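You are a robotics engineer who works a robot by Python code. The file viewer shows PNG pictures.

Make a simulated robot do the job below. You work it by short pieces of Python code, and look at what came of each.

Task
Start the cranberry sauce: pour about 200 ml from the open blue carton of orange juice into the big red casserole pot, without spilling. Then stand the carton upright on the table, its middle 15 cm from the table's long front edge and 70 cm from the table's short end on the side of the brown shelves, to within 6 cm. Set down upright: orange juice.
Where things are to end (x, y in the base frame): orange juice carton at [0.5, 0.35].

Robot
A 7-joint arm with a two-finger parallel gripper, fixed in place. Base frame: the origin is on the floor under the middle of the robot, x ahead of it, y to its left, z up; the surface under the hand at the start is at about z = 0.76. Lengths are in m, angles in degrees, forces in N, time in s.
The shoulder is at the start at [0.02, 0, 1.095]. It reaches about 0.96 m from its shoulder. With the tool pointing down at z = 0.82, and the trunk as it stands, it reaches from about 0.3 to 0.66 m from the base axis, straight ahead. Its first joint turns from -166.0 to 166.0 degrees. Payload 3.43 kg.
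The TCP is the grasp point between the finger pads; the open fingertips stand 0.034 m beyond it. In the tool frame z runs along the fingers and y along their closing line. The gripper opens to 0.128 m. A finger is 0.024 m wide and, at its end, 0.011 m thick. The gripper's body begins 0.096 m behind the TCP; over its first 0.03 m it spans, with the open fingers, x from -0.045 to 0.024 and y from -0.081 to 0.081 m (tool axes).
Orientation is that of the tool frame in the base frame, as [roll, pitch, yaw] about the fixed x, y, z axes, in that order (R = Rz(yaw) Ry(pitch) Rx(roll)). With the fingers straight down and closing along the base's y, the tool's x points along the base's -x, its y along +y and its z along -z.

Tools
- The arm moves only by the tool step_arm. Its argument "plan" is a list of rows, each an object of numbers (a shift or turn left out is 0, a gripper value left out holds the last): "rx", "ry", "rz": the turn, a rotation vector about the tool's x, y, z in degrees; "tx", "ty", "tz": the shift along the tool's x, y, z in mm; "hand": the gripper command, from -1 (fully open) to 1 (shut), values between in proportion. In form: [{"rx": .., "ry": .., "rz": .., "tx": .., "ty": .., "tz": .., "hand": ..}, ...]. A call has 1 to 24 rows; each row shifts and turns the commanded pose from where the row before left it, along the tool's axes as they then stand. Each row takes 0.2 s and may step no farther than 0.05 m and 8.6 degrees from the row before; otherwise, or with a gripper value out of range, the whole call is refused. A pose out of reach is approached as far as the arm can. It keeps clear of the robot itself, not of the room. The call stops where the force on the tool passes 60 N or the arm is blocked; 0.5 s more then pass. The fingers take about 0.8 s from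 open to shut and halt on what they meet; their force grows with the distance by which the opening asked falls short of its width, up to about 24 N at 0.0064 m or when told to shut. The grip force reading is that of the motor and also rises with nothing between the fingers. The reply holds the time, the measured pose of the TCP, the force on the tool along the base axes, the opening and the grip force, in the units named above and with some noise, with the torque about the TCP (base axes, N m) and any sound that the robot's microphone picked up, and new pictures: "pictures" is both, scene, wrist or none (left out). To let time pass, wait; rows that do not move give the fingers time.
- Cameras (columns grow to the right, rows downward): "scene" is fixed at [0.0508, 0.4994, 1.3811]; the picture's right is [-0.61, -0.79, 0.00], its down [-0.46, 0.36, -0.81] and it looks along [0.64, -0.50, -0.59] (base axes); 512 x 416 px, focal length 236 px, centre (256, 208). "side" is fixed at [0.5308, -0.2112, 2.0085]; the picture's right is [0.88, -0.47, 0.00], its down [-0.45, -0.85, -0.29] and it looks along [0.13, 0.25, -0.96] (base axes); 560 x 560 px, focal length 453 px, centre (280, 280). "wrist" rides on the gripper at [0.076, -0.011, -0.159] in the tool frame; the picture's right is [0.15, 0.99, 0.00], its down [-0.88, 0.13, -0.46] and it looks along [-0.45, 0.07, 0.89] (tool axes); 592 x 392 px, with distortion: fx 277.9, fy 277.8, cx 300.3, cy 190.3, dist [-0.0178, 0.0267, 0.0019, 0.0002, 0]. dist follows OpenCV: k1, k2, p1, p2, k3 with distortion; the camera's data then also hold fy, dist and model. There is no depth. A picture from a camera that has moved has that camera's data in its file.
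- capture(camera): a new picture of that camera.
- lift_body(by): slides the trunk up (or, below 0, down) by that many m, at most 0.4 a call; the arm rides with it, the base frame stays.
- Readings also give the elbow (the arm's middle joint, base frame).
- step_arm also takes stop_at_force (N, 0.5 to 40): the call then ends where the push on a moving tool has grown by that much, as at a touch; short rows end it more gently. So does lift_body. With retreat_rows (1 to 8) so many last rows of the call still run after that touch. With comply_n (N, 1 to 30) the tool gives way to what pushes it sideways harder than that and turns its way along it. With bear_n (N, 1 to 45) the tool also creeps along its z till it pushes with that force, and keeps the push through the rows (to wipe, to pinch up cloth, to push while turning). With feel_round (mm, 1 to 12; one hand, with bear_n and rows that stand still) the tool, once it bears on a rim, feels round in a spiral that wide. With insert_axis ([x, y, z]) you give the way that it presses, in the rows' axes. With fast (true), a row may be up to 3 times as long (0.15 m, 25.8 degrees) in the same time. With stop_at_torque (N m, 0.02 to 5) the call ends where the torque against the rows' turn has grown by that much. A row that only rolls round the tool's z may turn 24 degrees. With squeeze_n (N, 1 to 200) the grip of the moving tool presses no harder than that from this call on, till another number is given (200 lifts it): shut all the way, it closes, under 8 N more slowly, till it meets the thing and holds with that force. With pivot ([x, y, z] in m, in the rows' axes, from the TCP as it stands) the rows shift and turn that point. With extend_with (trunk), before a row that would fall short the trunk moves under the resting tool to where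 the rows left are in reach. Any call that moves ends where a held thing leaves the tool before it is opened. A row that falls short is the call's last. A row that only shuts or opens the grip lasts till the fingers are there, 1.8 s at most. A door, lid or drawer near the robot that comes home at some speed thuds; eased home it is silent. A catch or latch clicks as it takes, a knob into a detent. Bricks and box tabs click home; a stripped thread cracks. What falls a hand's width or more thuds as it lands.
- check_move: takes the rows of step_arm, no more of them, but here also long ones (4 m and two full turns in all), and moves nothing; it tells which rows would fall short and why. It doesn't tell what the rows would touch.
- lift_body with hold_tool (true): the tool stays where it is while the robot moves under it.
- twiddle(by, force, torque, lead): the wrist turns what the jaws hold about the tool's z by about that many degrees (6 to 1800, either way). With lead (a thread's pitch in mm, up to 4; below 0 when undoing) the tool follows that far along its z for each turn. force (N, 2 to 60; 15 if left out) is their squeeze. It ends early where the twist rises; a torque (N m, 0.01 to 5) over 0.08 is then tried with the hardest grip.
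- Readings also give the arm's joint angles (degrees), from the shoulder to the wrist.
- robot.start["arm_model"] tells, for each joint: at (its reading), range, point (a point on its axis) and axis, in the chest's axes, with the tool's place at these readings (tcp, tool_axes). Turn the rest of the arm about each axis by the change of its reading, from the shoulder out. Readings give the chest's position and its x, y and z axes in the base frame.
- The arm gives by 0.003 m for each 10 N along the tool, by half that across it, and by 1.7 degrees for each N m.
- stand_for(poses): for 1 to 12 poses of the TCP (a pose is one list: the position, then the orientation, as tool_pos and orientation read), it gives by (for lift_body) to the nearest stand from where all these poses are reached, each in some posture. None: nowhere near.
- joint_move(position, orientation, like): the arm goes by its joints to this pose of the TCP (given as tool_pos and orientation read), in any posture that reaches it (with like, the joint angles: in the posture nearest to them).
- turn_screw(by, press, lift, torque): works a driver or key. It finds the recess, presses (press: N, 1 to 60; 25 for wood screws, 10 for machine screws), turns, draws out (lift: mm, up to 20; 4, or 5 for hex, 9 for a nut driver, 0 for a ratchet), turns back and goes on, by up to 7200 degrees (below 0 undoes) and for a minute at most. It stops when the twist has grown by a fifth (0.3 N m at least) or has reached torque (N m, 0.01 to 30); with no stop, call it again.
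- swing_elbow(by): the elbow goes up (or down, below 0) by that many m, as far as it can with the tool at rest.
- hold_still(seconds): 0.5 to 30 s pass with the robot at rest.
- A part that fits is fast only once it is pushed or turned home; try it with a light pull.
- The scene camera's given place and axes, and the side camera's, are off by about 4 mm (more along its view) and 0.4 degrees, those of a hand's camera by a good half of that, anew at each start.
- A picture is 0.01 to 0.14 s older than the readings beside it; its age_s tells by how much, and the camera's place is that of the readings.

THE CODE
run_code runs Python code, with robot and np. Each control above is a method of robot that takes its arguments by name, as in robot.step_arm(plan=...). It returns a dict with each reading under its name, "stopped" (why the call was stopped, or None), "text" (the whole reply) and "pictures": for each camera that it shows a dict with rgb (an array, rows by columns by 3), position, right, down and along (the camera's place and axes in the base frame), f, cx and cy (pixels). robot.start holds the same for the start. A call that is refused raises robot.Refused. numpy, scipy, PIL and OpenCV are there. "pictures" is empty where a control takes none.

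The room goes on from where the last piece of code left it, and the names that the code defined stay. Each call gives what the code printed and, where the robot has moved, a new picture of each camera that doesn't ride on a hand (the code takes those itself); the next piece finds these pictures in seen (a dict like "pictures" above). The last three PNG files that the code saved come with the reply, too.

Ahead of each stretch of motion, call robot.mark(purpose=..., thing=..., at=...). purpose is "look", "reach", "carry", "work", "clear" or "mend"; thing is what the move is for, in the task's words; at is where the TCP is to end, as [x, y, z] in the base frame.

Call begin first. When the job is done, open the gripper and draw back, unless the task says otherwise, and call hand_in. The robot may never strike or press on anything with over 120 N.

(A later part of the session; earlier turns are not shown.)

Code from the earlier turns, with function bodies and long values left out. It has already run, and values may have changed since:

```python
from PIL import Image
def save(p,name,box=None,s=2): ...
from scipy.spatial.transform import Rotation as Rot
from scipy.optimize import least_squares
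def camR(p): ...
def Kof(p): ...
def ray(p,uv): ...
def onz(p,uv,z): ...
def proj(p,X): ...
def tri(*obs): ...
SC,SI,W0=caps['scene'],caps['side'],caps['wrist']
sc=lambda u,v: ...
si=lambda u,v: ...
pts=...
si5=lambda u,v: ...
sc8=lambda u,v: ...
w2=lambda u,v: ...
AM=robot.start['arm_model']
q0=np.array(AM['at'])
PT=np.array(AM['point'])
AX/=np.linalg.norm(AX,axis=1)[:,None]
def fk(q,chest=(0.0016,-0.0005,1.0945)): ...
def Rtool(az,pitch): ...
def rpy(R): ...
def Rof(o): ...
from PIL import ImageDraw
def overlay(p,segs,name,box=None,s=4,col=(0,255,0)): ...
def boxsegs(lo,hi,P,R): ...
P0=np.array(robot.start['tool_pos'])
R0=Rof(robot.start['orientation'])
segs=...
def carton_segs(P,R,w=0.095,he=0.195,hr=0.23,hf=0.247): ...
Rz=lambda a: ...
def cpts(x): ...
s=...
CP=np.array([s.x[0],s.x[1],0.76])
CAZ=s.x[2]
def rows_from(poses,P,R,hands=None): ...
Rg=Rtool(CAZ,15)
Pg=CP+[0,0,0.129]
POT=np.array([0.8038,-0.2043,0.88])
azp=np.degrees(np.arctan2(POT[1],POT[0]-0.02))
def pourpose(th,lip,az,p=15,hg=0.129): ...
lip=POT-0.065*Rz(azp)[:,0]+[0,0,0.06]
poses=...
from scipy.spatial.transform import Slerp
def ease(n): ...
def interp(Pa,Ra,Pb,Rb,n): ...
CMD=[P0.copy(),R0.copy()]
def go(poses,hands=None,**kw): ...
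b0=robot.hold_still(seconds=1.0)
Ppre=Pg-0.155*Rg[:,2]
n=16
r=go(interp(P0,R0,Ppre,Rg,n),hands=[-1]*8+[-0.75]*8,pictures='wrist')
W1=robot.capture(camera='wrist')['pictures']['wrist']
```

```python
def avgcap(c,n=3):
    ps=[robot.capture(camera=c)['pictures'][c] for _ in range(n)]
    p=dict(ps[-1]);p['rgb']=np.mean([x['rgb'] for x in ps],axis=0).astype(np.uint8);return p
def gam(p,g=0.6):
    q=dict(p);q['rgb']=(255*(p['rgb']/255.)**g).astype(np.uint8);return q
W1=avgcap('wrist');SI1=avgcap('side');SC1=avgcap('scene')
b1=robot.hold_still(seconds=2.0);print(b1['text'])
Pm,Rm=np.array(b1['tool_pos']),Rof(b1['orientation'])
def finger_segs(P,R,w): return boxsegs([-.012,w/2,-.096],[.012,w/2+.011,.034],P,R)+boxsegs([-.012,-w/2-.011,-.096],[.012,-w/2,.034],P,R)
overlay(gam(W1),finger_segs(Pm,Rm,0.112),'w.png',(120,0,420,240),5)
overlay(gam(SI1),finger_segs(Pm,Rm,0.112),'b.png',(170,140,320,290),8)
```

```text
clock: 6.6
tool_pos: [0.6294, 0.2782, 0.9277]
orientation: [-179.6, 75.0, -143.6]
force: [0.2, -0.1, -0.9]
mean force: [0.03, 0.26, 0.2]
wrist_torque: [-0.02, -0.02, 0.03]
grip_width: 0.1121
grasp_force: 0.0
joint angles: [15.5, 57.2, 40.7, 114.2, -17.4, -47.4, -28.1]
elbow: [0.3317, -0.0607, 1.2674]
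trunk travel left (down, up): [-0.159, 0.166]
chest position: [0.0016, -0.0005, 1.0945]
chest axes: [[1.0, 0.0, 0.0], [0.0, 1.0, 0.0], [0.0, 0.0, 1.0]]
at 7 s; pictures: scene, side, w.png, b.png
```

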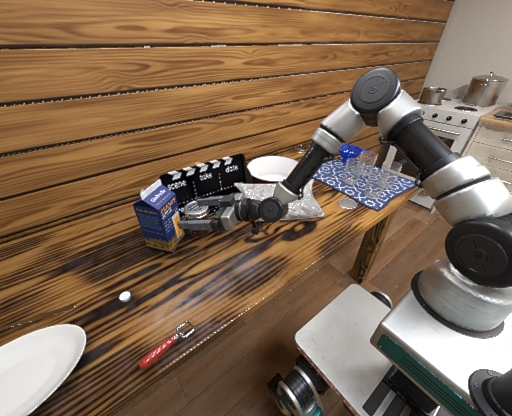

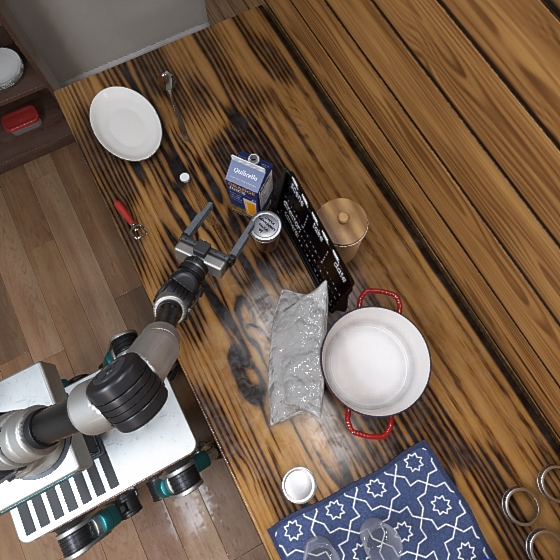

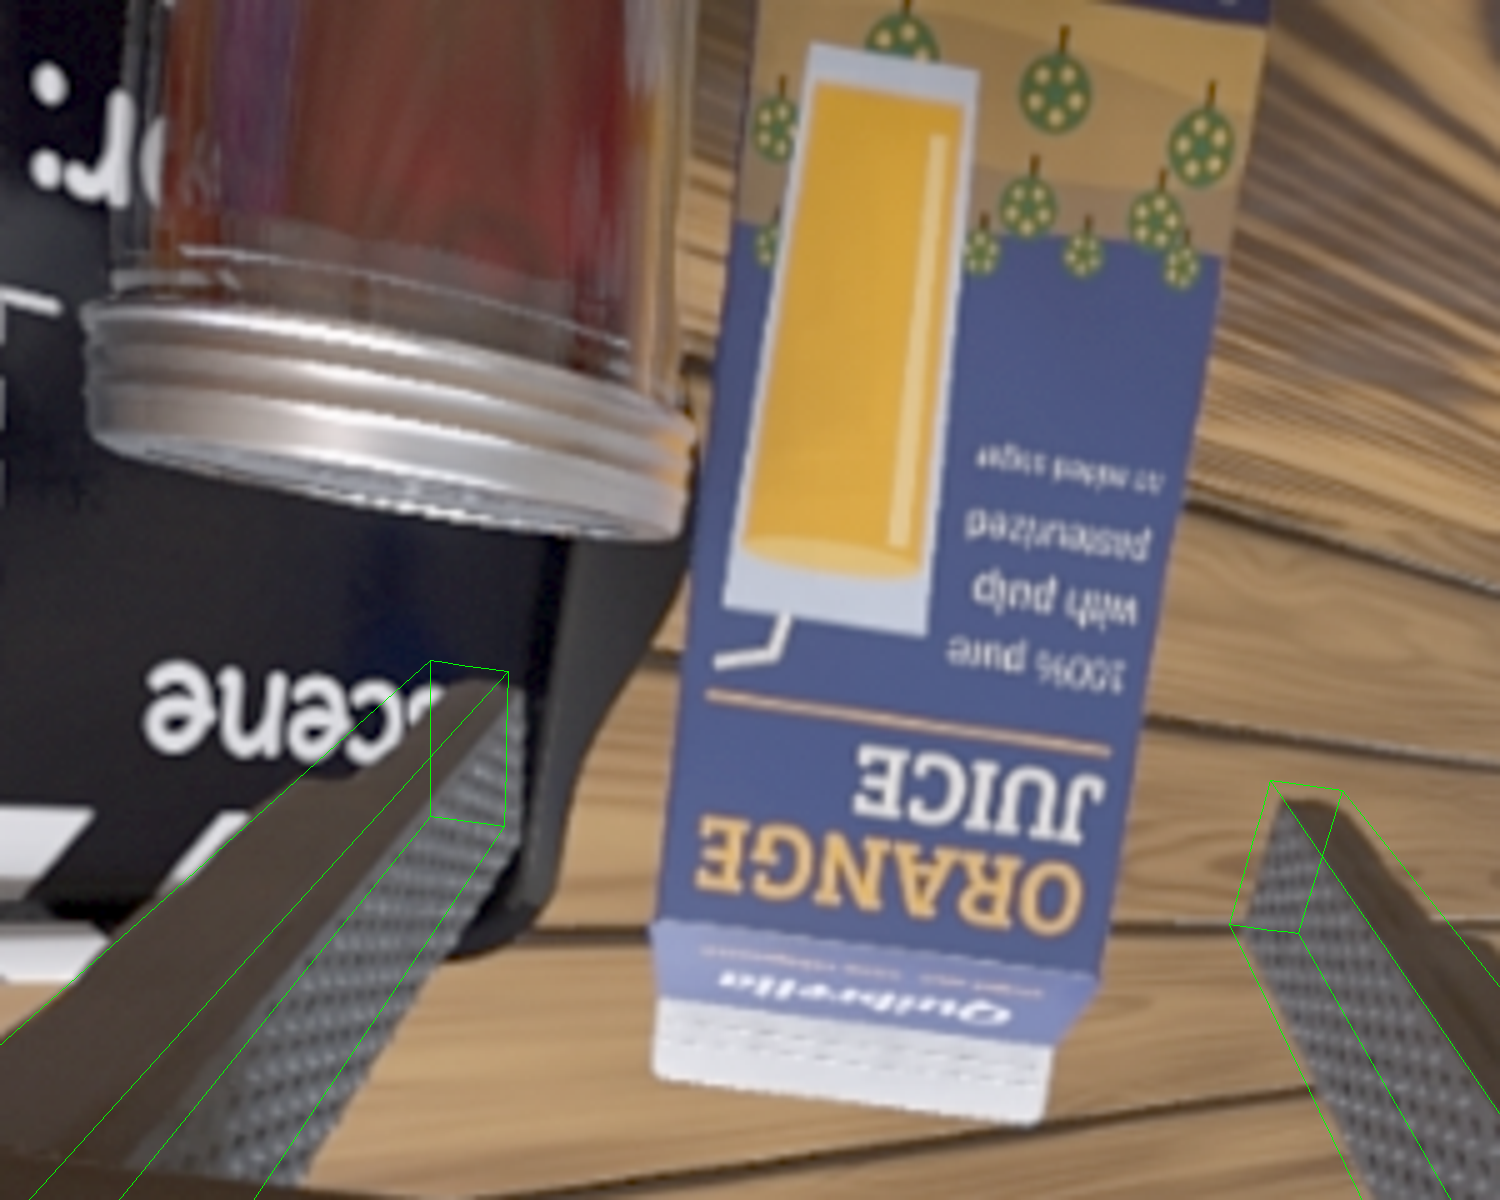

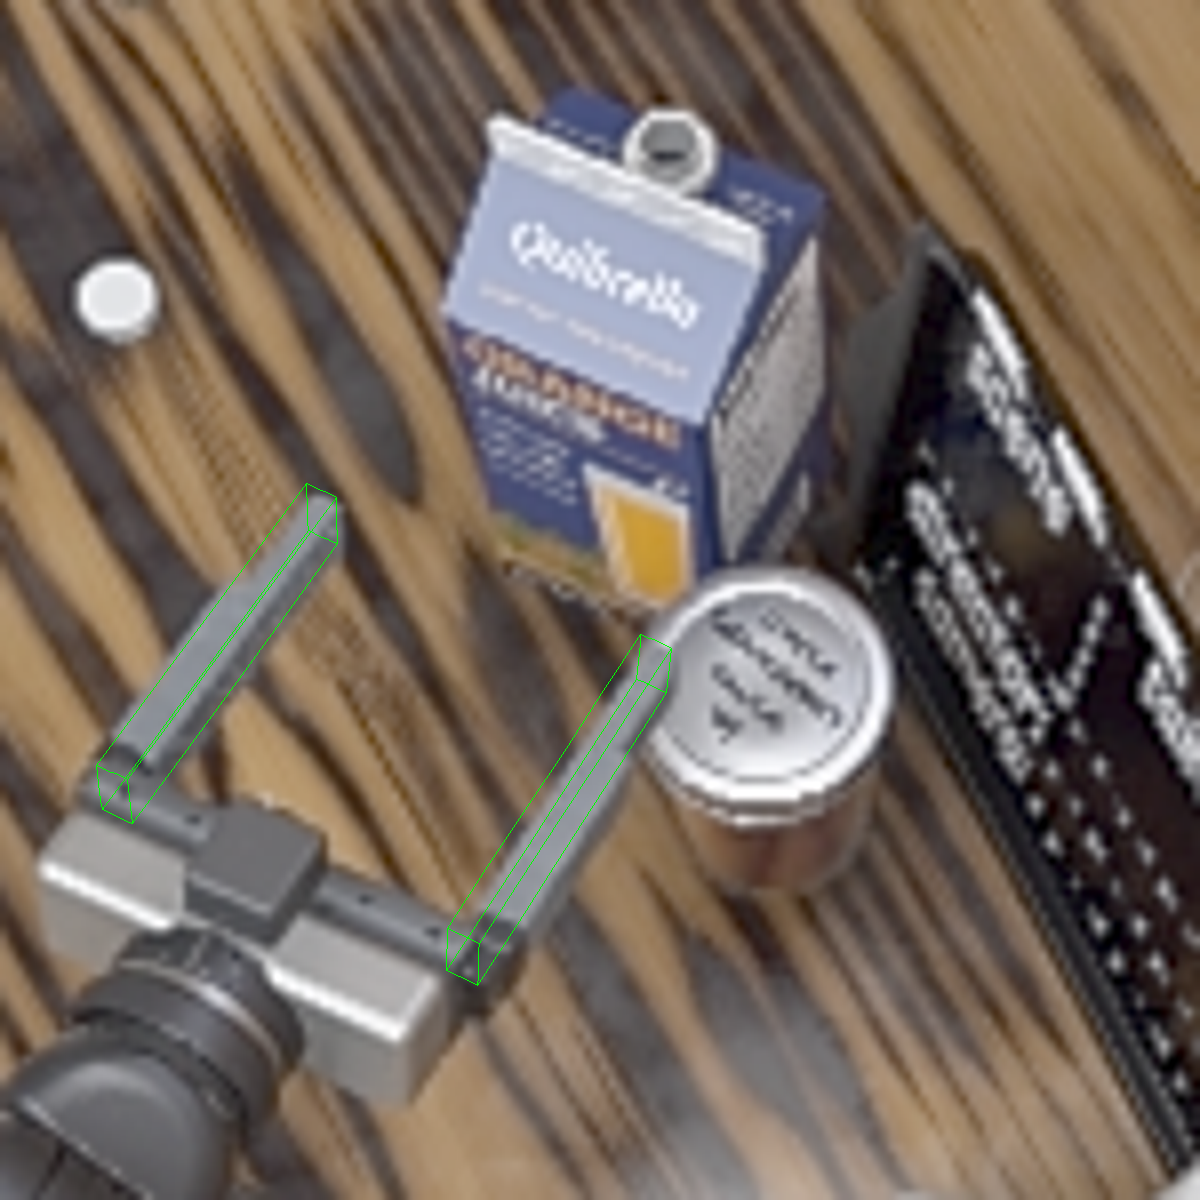

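```python
w5=lambda u,v:(120+u/5,v/5)
def wfix(p):
    q=dict(p);q['cx']=p['cx']+1.9;q['cy']=p['cy']+2.3;return q
W1c=wfix(W1)
wp={'fin top L':w5(1043,1124),'fin top R':w5(652,1077),'eave front L':w5(1102,975),'eave front R':w5(653,918)}
for k in wp: print(k,*tri((W1c,wp[k]),(SI,si(*pts[k][1]))))
def res(x):
    C=cpts(x);o=[]
    for k,(a,b) in pts.items():
        o+=list(proj(SI,C[k])[0]-si(*b))
    for k in wp:o+=list(proj(W1c,C[k])[0]-wp[k])
    return o
s=least_squares(res,[0.748,0.367,36,0.095,0.195,0.247]);print(s.x,np.round(s.fun,1))
CP=np.array([s.x[0],s.x[1],0.76]);CAZ=s.x[2]
loc=lambda X:Rz(CAZ).T@(X-CP)
X,e=tri((W1c,w5(388,490)),(SI,si(525,765)));print('jar lid',X,e,loc(X))
X,e=tri((W1c,w5(535,925)),(SI,si(688,305)));print('board TL',X,e,loc(X))
X,e=tri((W1c,w5(590,760)),(SI,si(665,355)));print('board rear bend',X,e,loc(X))
X,e=tri((W1c,w5(690,590)),(SI,si(610,410)));print('board rear',X,e,loc(X))
X,e=tri((W1c,w5(567,540)),(SI,si(650,470)));print('board front edge',X,e,loc(X))
for z in (0.76,0.77,0.8): X=onz(SI,si(612,640),z);print('board foot',X,loc(X))
for z in (0.8,0.85,0.88,0.9): X=onz(SI,si(610,410),z);print('board rear',X,loc(X),(proj(W1c,X)-[120,0])*5)
for uv in [w5(757,0),w5(690,600),w5(1273,0),w5(1165,600)]:
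    o,d=ray(W1c,uv);o=loc(o);d=Rz(CAZ).T@d;print(o+d*(-s.x[3]/2-o[0])/d[0])
print('cam',loc(W1c['position']))
```

```text
fin top L [0.7193 0.4057 1.0002] [0.0013, 0.0013]
fin top R [0.7758 0.3289 1.001 ] [0.0014, 0.0014]
eave front L [0.683  0.3779 0.9525] [0.0006, 0.0006]
eave front R [0.7387 0.3032 0.9531] [0.0019, 0.0019]
[ 0.747   0.3681 36.2543  0.0931  0.1929  0.2408] [-0.4 -0.3 -1.2 -0.6 -0.6 -0.  -1.2 -0.1  0.4 -0.5 -0.   0.1 -1.2 -0.   0.7 -0.4  0.2  0.3 -1.1 -0.6]
jar lid [0.7268 0.2414 0.8812] [0.0021, 0.0021] [-0.0912 -0.0902  0.1212]
board TL [0.8303 0.3201 0.9762] [0.0017, 0.0017] [ 0.0387 -0.088   0.2162]
board rear bend [0.8275 0.3298 0.9318] [0.0016, 0.0016] [ 0.0423 -0.0785  0.1718]
board rear [0.813  0.3442 0.8854] [0.0026, 0.0026] [ 0.0391 -0.0584  0.1254]
board front edge [0.8172 0.3162 0.8797] [0.0012, 0.0012] [ 0.0259 -0.0834  0.1197]
board foot [0.8009 0.3174 0.76  ] [ 0.0135 -0.0728  0.    ]
board foot [0.7988 0.3132 0.77  ] [ 0.0093 -0.0749  0.01  ]
board foot [0.7923 0.3005 0.8   ] [-0.0035 -0.0813  0.04  ]
board rear [0.8356 0.3836 0.8   ] [ 0.0806 -0.0399  0.04  ] [[804.393  279.5133]]
board rear [0.823 0.359 0.85 ] [ 0.0559 -0.0522  0.09  ] [[727.725  452.1547]]
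board rear [0.8154 0.3443 0.88  ] [ 0.0411 -0.0597  0.12  ] [[678.5307 562.9794]]
board rear [0.8103 0.3344 0.9   ] [ 0.0312 -0.0646  0.14  ] [[644.3043 640.1735]]
[-0.0465 -0.0449  0.0267]
[-0.0465 -0.045   0.1307]
[-0.0465  0.0458  0.0122]
[-0.0465  0.0456  0.1174]
cam [-0.322  -0.0111  0.1374]
at 7 s; pictures: none, as the robot has not moved
```

```python
Rg=Rtool(CAZ,15);Pg=CP+Rz(CAZ)@np.array([-0.006,0.0005,0.132])
fs=finger_segs(Pg,Rg,0.106)
overlay(gam(SI1,0.45),fs,'b.png',(230,150,380,330),6)
overlay(gam(W1c,0.45),fs,'w.png',(180,40,320,210),6)
overlay(gam(SC1,0.45),[],'a.png',(130,140,260,260),8)
```

```text
at 7 s; pictures: b.png, w.png, a.png
```

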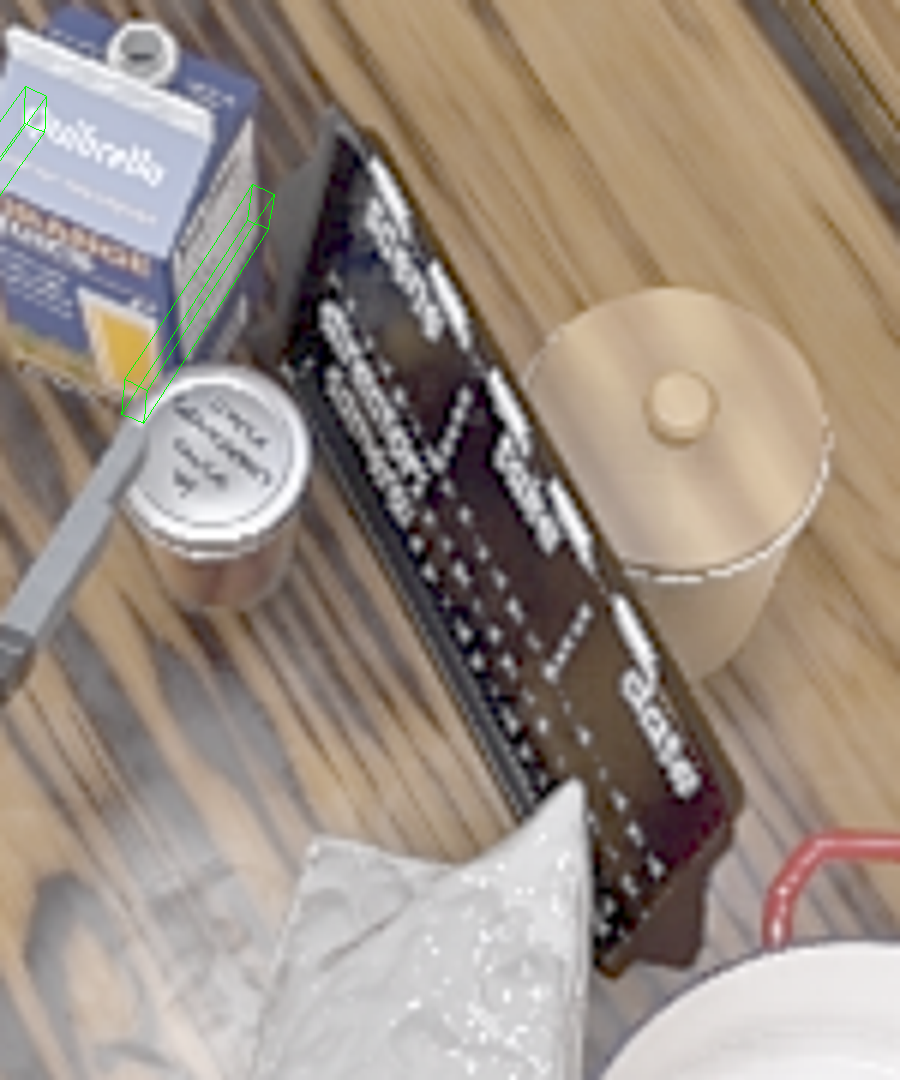

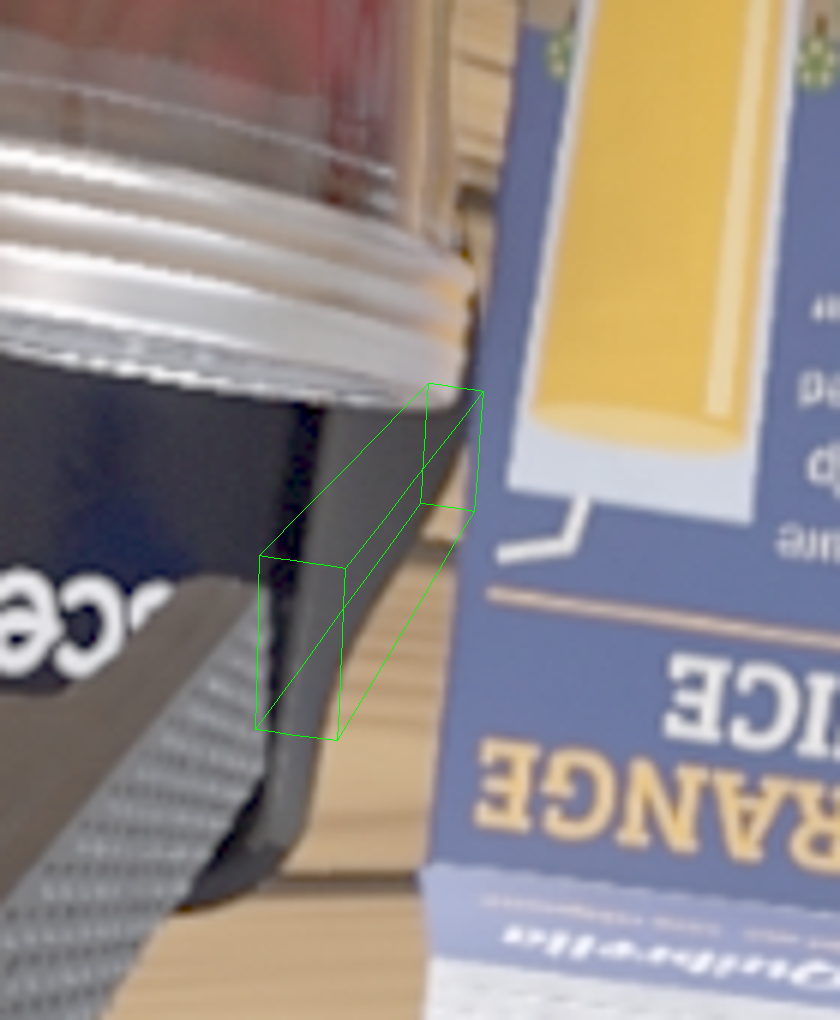

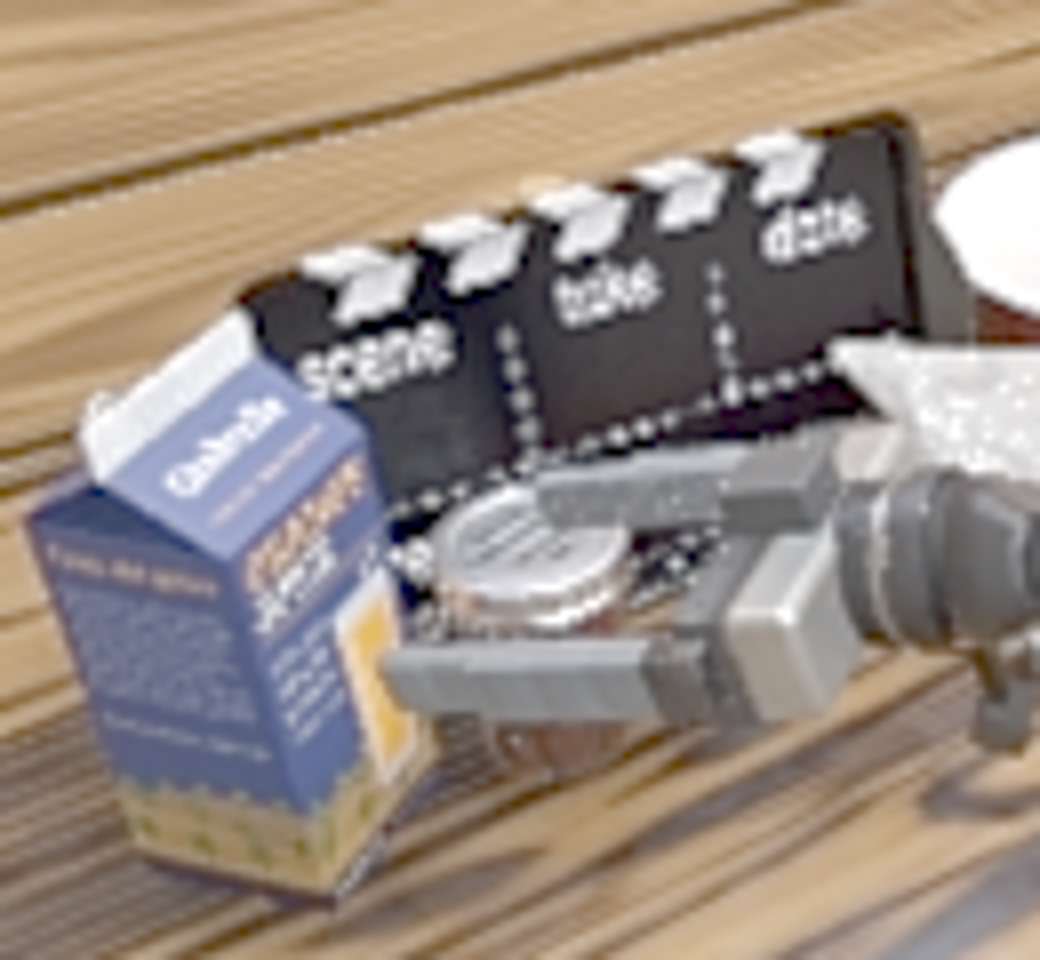

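```python
Pg=CP+Rz(CAZ)@np.array([-0.007,0.001,0.130])
robot.mark(purpose='reach',thing='orange juice carton',at=[float(v) for v in Pg])
CMD[:]=[(CMD[0]+Pm)/2,CMD[1]]
n=10
d=Rg.T@(CMD[0]-Pg);print(d)
poses=[(Pg+Rg@np.array([d[0]*max(0,1-s*4),d[1]*max(0,1-s*4),d[2]*(1-s)]),Rg) for s in ease(n)]
r=go(poses,hands=[-0.66]*n)
print(r['text'],Pg,rpy(Rg))
W2=avgcap('wrist');SI2=avgcap('side');SC2=avgcap('scene')
overlay(gam(wfix(W2)),[],'w.png',None,2)
overlay(gam(SI2),[],'b.png',(200,130,320,260),8)
overlay(gam(SC2),[],'a.png',(120,160,240,270),8)
```

```text
[-0.0006 -0.0032 -0.1463]
clock: 9.0
tool_pos: [0.7401, 0.3661, 0.8883]
orientation: [-179.7, 75.0, -143.5]
force: [0.2, 0.0, 0.9]
wrist_torque: [-0.02, -0.02, 0.0]
grip_width: 0.106
grasp_force: 0.1
joint angles: [1.1, 72.0, 38.3, 80.9, -16.9, -33.2, -27.3]
elbow: [0.3712, 0.0156, 1.1799]
joints allow a turn about the tool's z of: [300.0, -280.0]
trunk travel left (down, up): [-0.159, 0.166]
chest position: [0.0016, -0.0005, 1.0945]
chest axes: [[1.0, 0.0, 0.0], [0.0, 1.0, 0.0], [0.0, 0.0, 1.0]] [0.7408 0.3648 0.89  ] [ 180.       75.     -143.7457]
at 9 s; pictures: scene, side, w.png, b.png, a.png
```

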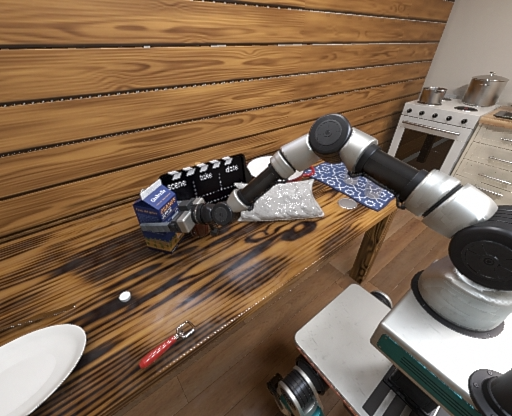

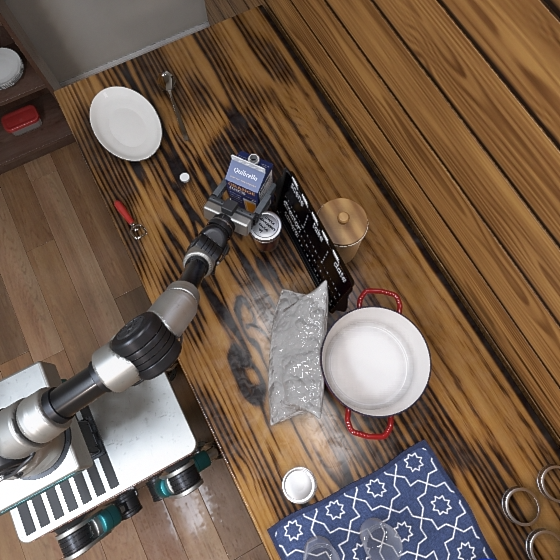

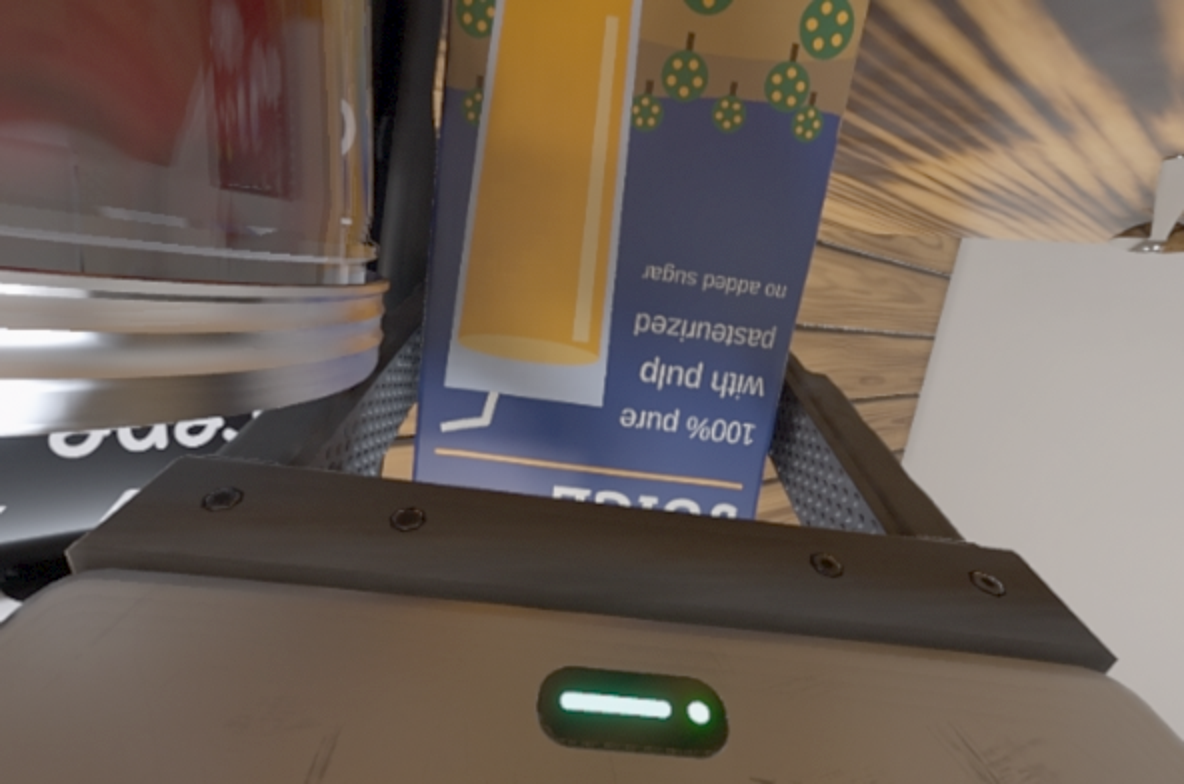

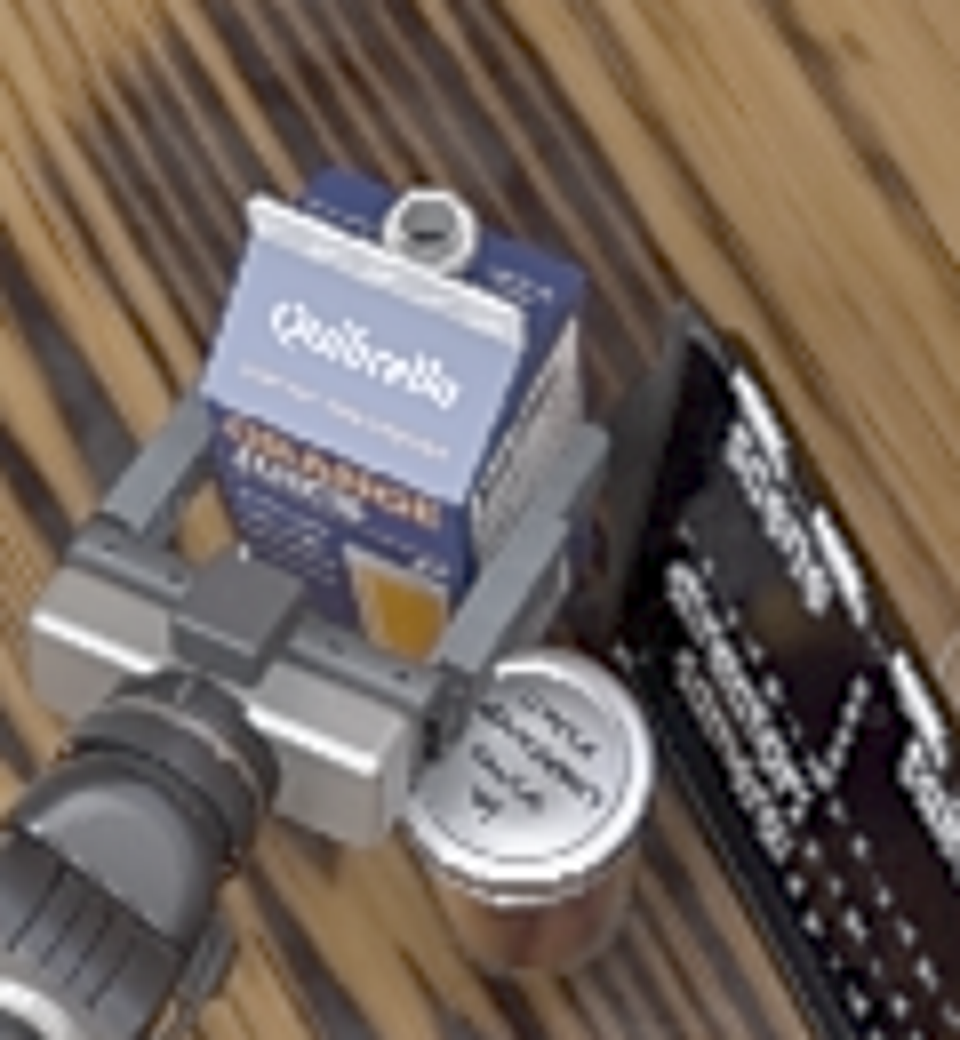

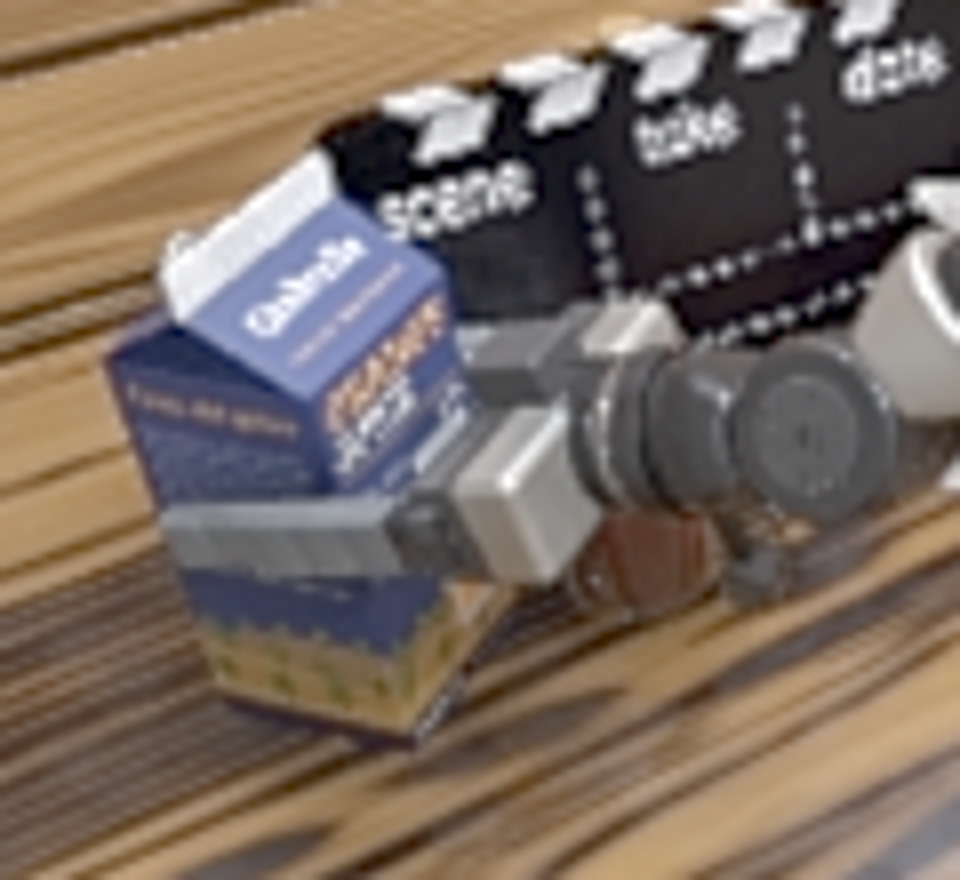

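```python
b2=robot.hold_still(seconds=2.0);print(b2['mean force'],b2['wrist_torque'])
r=robot.step_arm(plan=[{'hand':1}]);print(r['text'])
W3=avgcap('wrist');Gr=r
CMD[:]=[np.array(r['tool_pos']),Rof(r['orientation'])]
Pgr,Rgr=CMD[0].copy(),CMD[1].copy()
assert 0.08<r['grip_width']<0.1
Pl=Pgr+Rz(CAZ)@np.array([-0.008,0.008,0.16])
robot.mark(purpose='carry',thing='orange juice carton',at=[0.63,-0.16,1.03])
r=go(interp(Pgr,Rgr,Pl,Rgr,10));print(r['text'])
w1=robot.hold_still(seconds=3.0);print(w1['text'])
W4=avgcap('wrist');SI4=avgcap('side');SC4=avgcap('scene')
save(np.vstack([gam(W3)['rgb'],gam(W4)['rgb']]),'w.png',s=1.5)
overlay(gam(SI4),[],'b.png',(190,80,310,220),8)
overlay(gam(SC4),[],'a.png',(100,120,220,240),8)
```

```text
[-0.05, -0.1, -0.08] [0.01, -0.05, -0.04]
clock: 12.0
tool_pos: [0.7404, 0.3658, 0.8886]
orientation: [-179.9, 75.1, -143.7]
force: [0.0, 0.5, 1.0]
mean force: [0.46, -0.18, 0.04]
wrist_torque: [-0.04, 0.2, 0.22]
grip_width: 0.0945
grasp_force: 23.7
joint angles: [1.2, 72.0, 38.4, 80.9, -16.9, -33.2, -27.3]
elbow: [0.3741, 0.015, 1.1793]
joints allow a turn about the tool's z of: [300.0, -280.0]
trunk travel left (down, up): [-0.159, 0.166]
chest position: [0.0016, -0.0005, 1.0945]
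chest axes: [[1.0, 0.0, 0.0], [0.0, 1.0, 0.0], [0.0, 0.0, 1.0]]
clock: 15.3
tool_pos: [0.7287, 0.3661, 1.0508]
orientation: [-180.0, 74.7, -143.8]
force: [0.3, 0.9, -10.5]
wrist_torque: [-0.02, 0.09, -0.03]
grip_width: 0.0945
grasp_force: 23.8
joint angles: [3.1, 51.8, 40.6, 88.4, -4.2, -23.7, -28.7]
elbow: [0.3209, 0.0054, 1.2968]
joints allow a turn about the tool's z of: [320.0, -300.0]
trunk travel left (down, up): [-0.159, 0.166]
chest position: [0.0015, 0.0, 1.0951]
chest axes: [[1.0, 0.0, -0.0008], [0.0, 1.0, -0.0004], [0.0008, 0.0004, 1.0]]
clock: 18.3
tool_pos: [0.7287, 0.3662, 1.0505]
orientation: [-179.9, 74.7, -143.8]
force: [-0.2, 0.1, -11.8]
mean force: [0.09, -0.11, -11.01]
wrist_torque: [-0.04, 0.06, 0.02]
grip_width: 0.0945
grasp_force: 24.1
joint angles: [3.1, 51.8, 40.6, 88.4, -4.2, -23.7, -28.7]
elbow: [0.3209, 0.0054, 1.2968]
trunk travel left (down, up): [-0.159, 0.166]
chest position: [0.0015, 0.0001, 1.0951]
chest axes: [[1.0, 0.0, -0.0009], [0.0, 1.0, -0.0004], [0.0009, 0.0004, 1.0]]
at 18 s; pictures: scene, side, w.png, b.png, a.png
```

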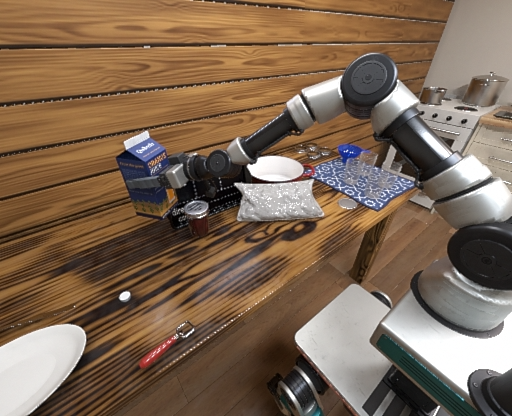

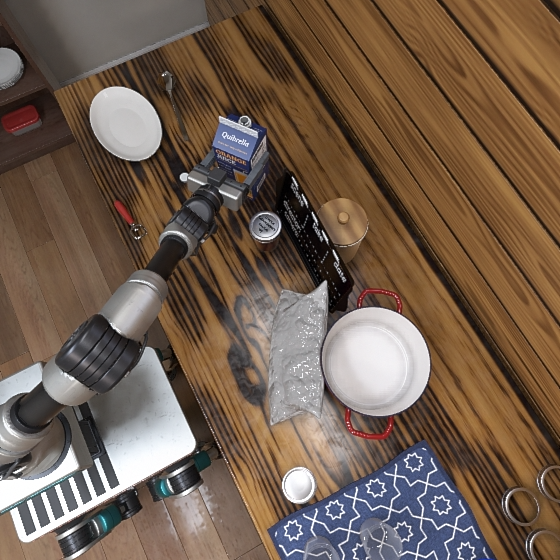

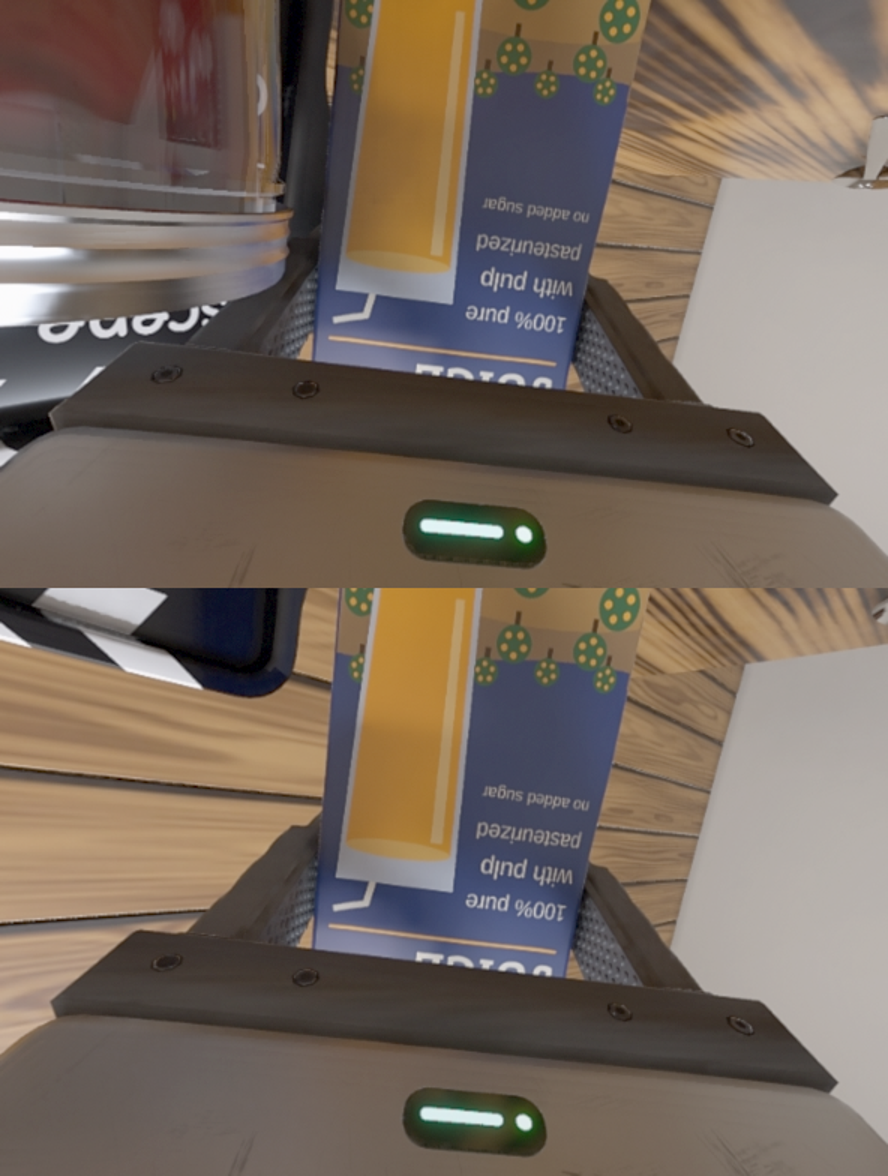

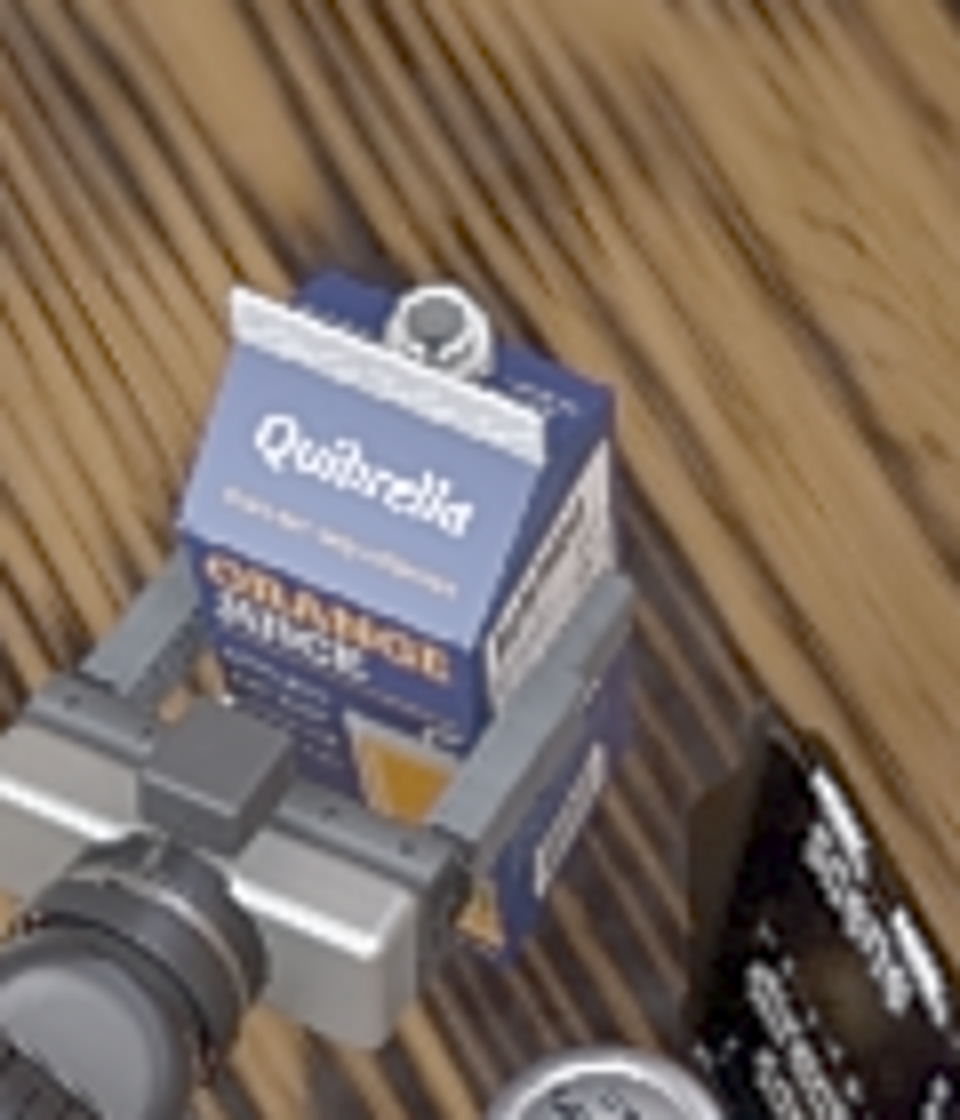

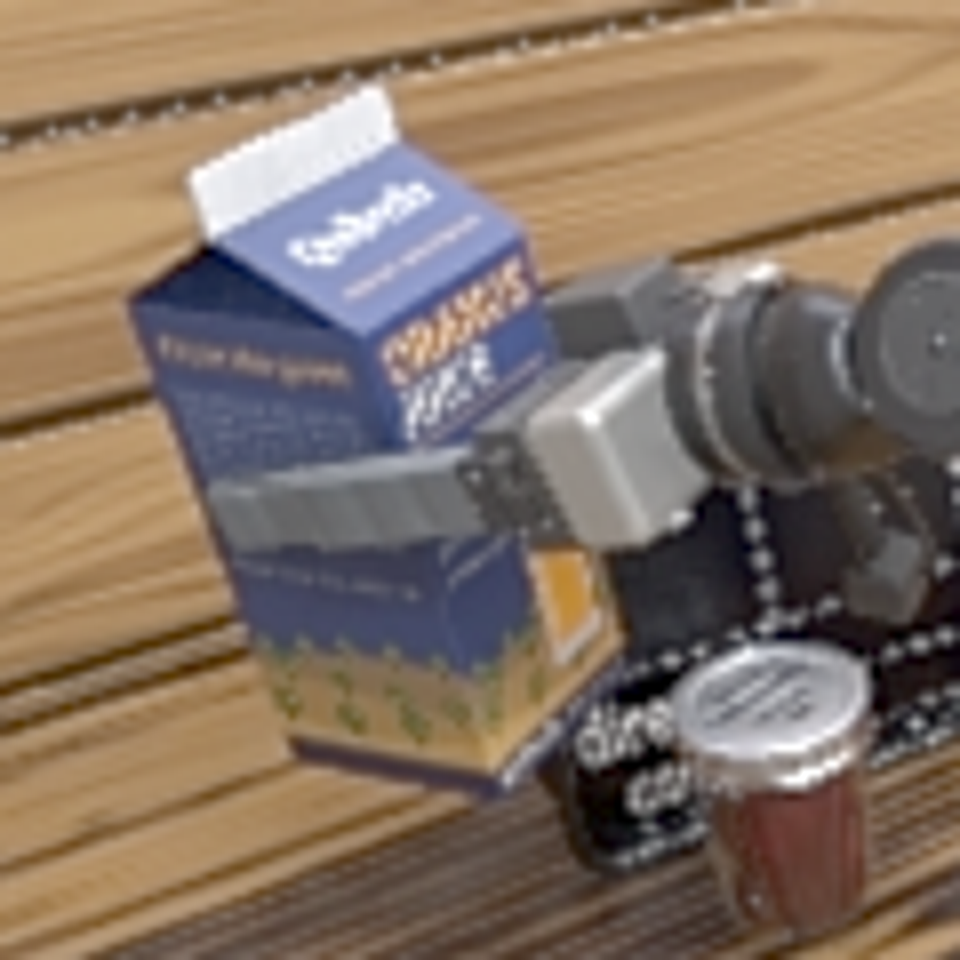

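```python
uu,hh=np.meshgrid(np.arange(-0.04675,0.047,0.0005),np.arange(0.00125,0.225,0.0005))
ins=hh<0.193+0.031*(1-np.abs(uu)/0.047)
U,H=uu[ins],hh[ins];dv=0.0005**2*0.094*1e6
def Vret(th,lip=(0.040,0.2147),head=0):
    t=np.radians(th);z=H*np.cos(t)-U*np.sin(t);return (z<lip[1]*np.cos(t)-lip[0]*np.sin(t)+head).sum()*dv
print('cap',len(U)*dv)
for th in range(56,86,2): print(th,round(Vret(th)),round(Vret(th,(0.032,0.203))),round(Vret(th,(0.0315,0.22))),round(Vret(th,(0.047,0.193))))
# carton in tool frame
Rc_t=Rgr.T@Rz(CAZ);Pc_t=Rgr.T@(CP-Pgr);Pc_t[1]=0;print(Pc_t)
LIP=np.array([0.040,0,0.2147])
Ry=lambda a:Rot.from_euler('y',a,degrees=True).as_matrix()
Rc_t=Rtool(0,15).T
def carton_of(P,R): return P+R@Pc_t,R@Rc_t
def lip_of(P,R): c,Rc=carton_of(P,R);return c+Rc@LIP
def tilt_of(r): Rc=Rof(r['orientation'])@Rc_t;return np.degrees(np.arccos(Rc[2,2]))
e=Rz(azp)[:,0]
def pp(th):
    R=Rtool(azp,15+th)
    back=np.interp(th,[0,25,45,55,65,90],[0.125,0.085,0.062,0.056,0.055,0.055])
    z=np.interp(th,[0,25,45,55,62,68,74,80,90],[1.137,1.108,1.050,1.008,0.978,0.955,0.942,0.933,0.93])
    lip=np.array([POT[0],POT[1],z])-back*e
    return lip-R@(Pc_t+Rc_t@LIP),R
A,B=np.array([0.799,0.033]),np.array([0.613,-0.26]);nrm=np.array([(B-A)[1],-(B-A)[0]]);nrm/=np.linalg.norm(nrm);print(nrm)
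def clear(P,R):
    c,Rc=carton_of(P,R)
    G=np.array([[u,v,h] for u in(-.0475,.0475) for v in(-.0475,0,.0475) for h in np.linspace(0,.193,20)])@Rc.T+c
    dd=(G[:,:2]-A)@nrm
    return (G[:,2]-np.interp(dd,[0,0.04,0.09,0.13,0.14],[0.882,0.878,0.85,0.80,0.76])).min()
for th in [0,15,25,35,45,50,55,62,68,74,80,85]: P,R=pp(th);print(th,P,round(clear(P,R),3))
from scipy.interpolate import CubicSpline,PchipInterpolator
CMD[:]=[np.array(w1['tool_pos']),Rof(w1['orientation'])]
ks=[0,0.22,0.48,0.72,0.86,1.0]
KP=np.array([CMD[0],[0.69,0.24,1.055],[0.66,0.05,1.055],[0.642,-0.11,1.053],pp(30)[0]+[0,0.006,0],pp(52)[0]])
sp=PchipInterpolator(ks,KP);saz=PchipInterpolator(ks,[CAZ,23,5,-10,azp+.5,azp]);sth=PchipInterpolator(ks,[0.3,0,0,10,30,52])
carry=[(sp(s),Rtool(float(saz(s)),15+float(sth(s)))) for s in ease(24)]
for (P,R),row in zip(carry,rows_from(carry,*CMD)): print(P,round(clear(P,R),3),round(np.linalg.norm([row[k] for k in('tx','ty','tz')]),1),round(np.linalg.norm([row[k] for k in('rx','ry','rz')]),1))
print(robot.check_move(plan=rows_from(carry[1::2]+[pp(t) for t in (62,68,74,80,84)],*CMD))['text'])
```

```text
cap 1833.4465
56 1342 1343 1468 1081
58 1300 1308 1434 1032
60 1254 1270 1396 977
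62 1201 1226 1353 915
64 1141 1176 1304 845
66 1072 1119 1248 771
68 991 1052 1182 700
70 905 976 1104 631
72 822 901 1016 563
74 740 828 930 497
76 660 756 846 432
78 582 685 764 368
80 504 616 683 305
82 428 547 602 243
84 352 479 523 182
[0.1226 0.     0.0395]
[-0.8443  0.5359]
0 [ 0.6379 -0.1611  1.0509] 0.04
15 [ 0.6411 -0.1619  1.0485] 0.028
25 [ 0.6456 -0.1631  1.0496] 0.03
35 [ 0.6481 -0.1637  1.0351] 0.02
45 [ 0.6531 -0.165   1.022 ] 0.022
50 [ 0.654  -0.1653  1.0092] 0.02
55 [ 0.6556 -0.1657  0.9967] 0.018
62 [ 0.6556 -0.1657  0.9786] 0.017
68 [ 0.6565 -0.1659  0.9658] 0.012
74 [ 0.6581 -0.1663  0.9629] 0.017
80 [ 0.6607 -0.167   0.9638] 0.023
85 [ 0.6637 -0.1678  0.9703] 0.033
[0.7278 0.3638 1.0506] 0.162 2.5 0.1
[0.725  0.3569 1.051 ] 0.162 7.5 0.8
[0.7206 0.3453 1.0517] 0.163 12.4 1.3
[0.7148 0.3291 1.0526] 0.164 17.2 1.7
[0.708  0.3082 1.0535] 0.165 22.0 2.2
[0.7005 0.2826 1.0544] 0.166 26.7 2.7
[0.6928 0.2523 1.0549] 0.158 31.3 3.1
[0.6853 0.2169 1.055 ] 0.119 36.2 3.5
[0.6778 0.1751 1.055 ] 0.098 42.4 4.0
[0.6707 0.129  1.055 ] 0.075 46.7 4.3
[0.6642 0.0815 1.055 ] 0.064 47.9 4.4
[0.6581 0.0358 1.055 ] 0.053 46.1 4.3
[ 0.6517 -0.0113  1.0547] 0.046 47.6 4.7
[ 0.646  -0.0565  1.0542] 0.042 45.5 5.1
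[ 0.6426 -0.094   1.0535] 0.038 37.7 5.0
[ 0.6422 -0.1211  1.0522] 0.034 27.1 5.1
[ 0.6439 -0.143   1.0486] 0.029 22.2 8.0
[ 0.6461 -0.1558  1.0435] 0.025 14.0 8.2
[ 0.648  -0.1603  1.0369] 0.022 8.2 6.6
[ 0.65   -0.163   1.0277] 0.021 9.8 5.8
[ 0.6518 -0.1646  1.0184] 0.02 9.5 4.8
[ 0.6533 -0.1652  1.0108] 0.019 7.8 3.6
[ 0.6542 -0.1654  1.0059] 0.019 5.0 2.2
[ 0.6546 -0.1654  1.0042] 0.019 1.7 0.8
every row is in reach
at 18 s; pictures: scene, side
```

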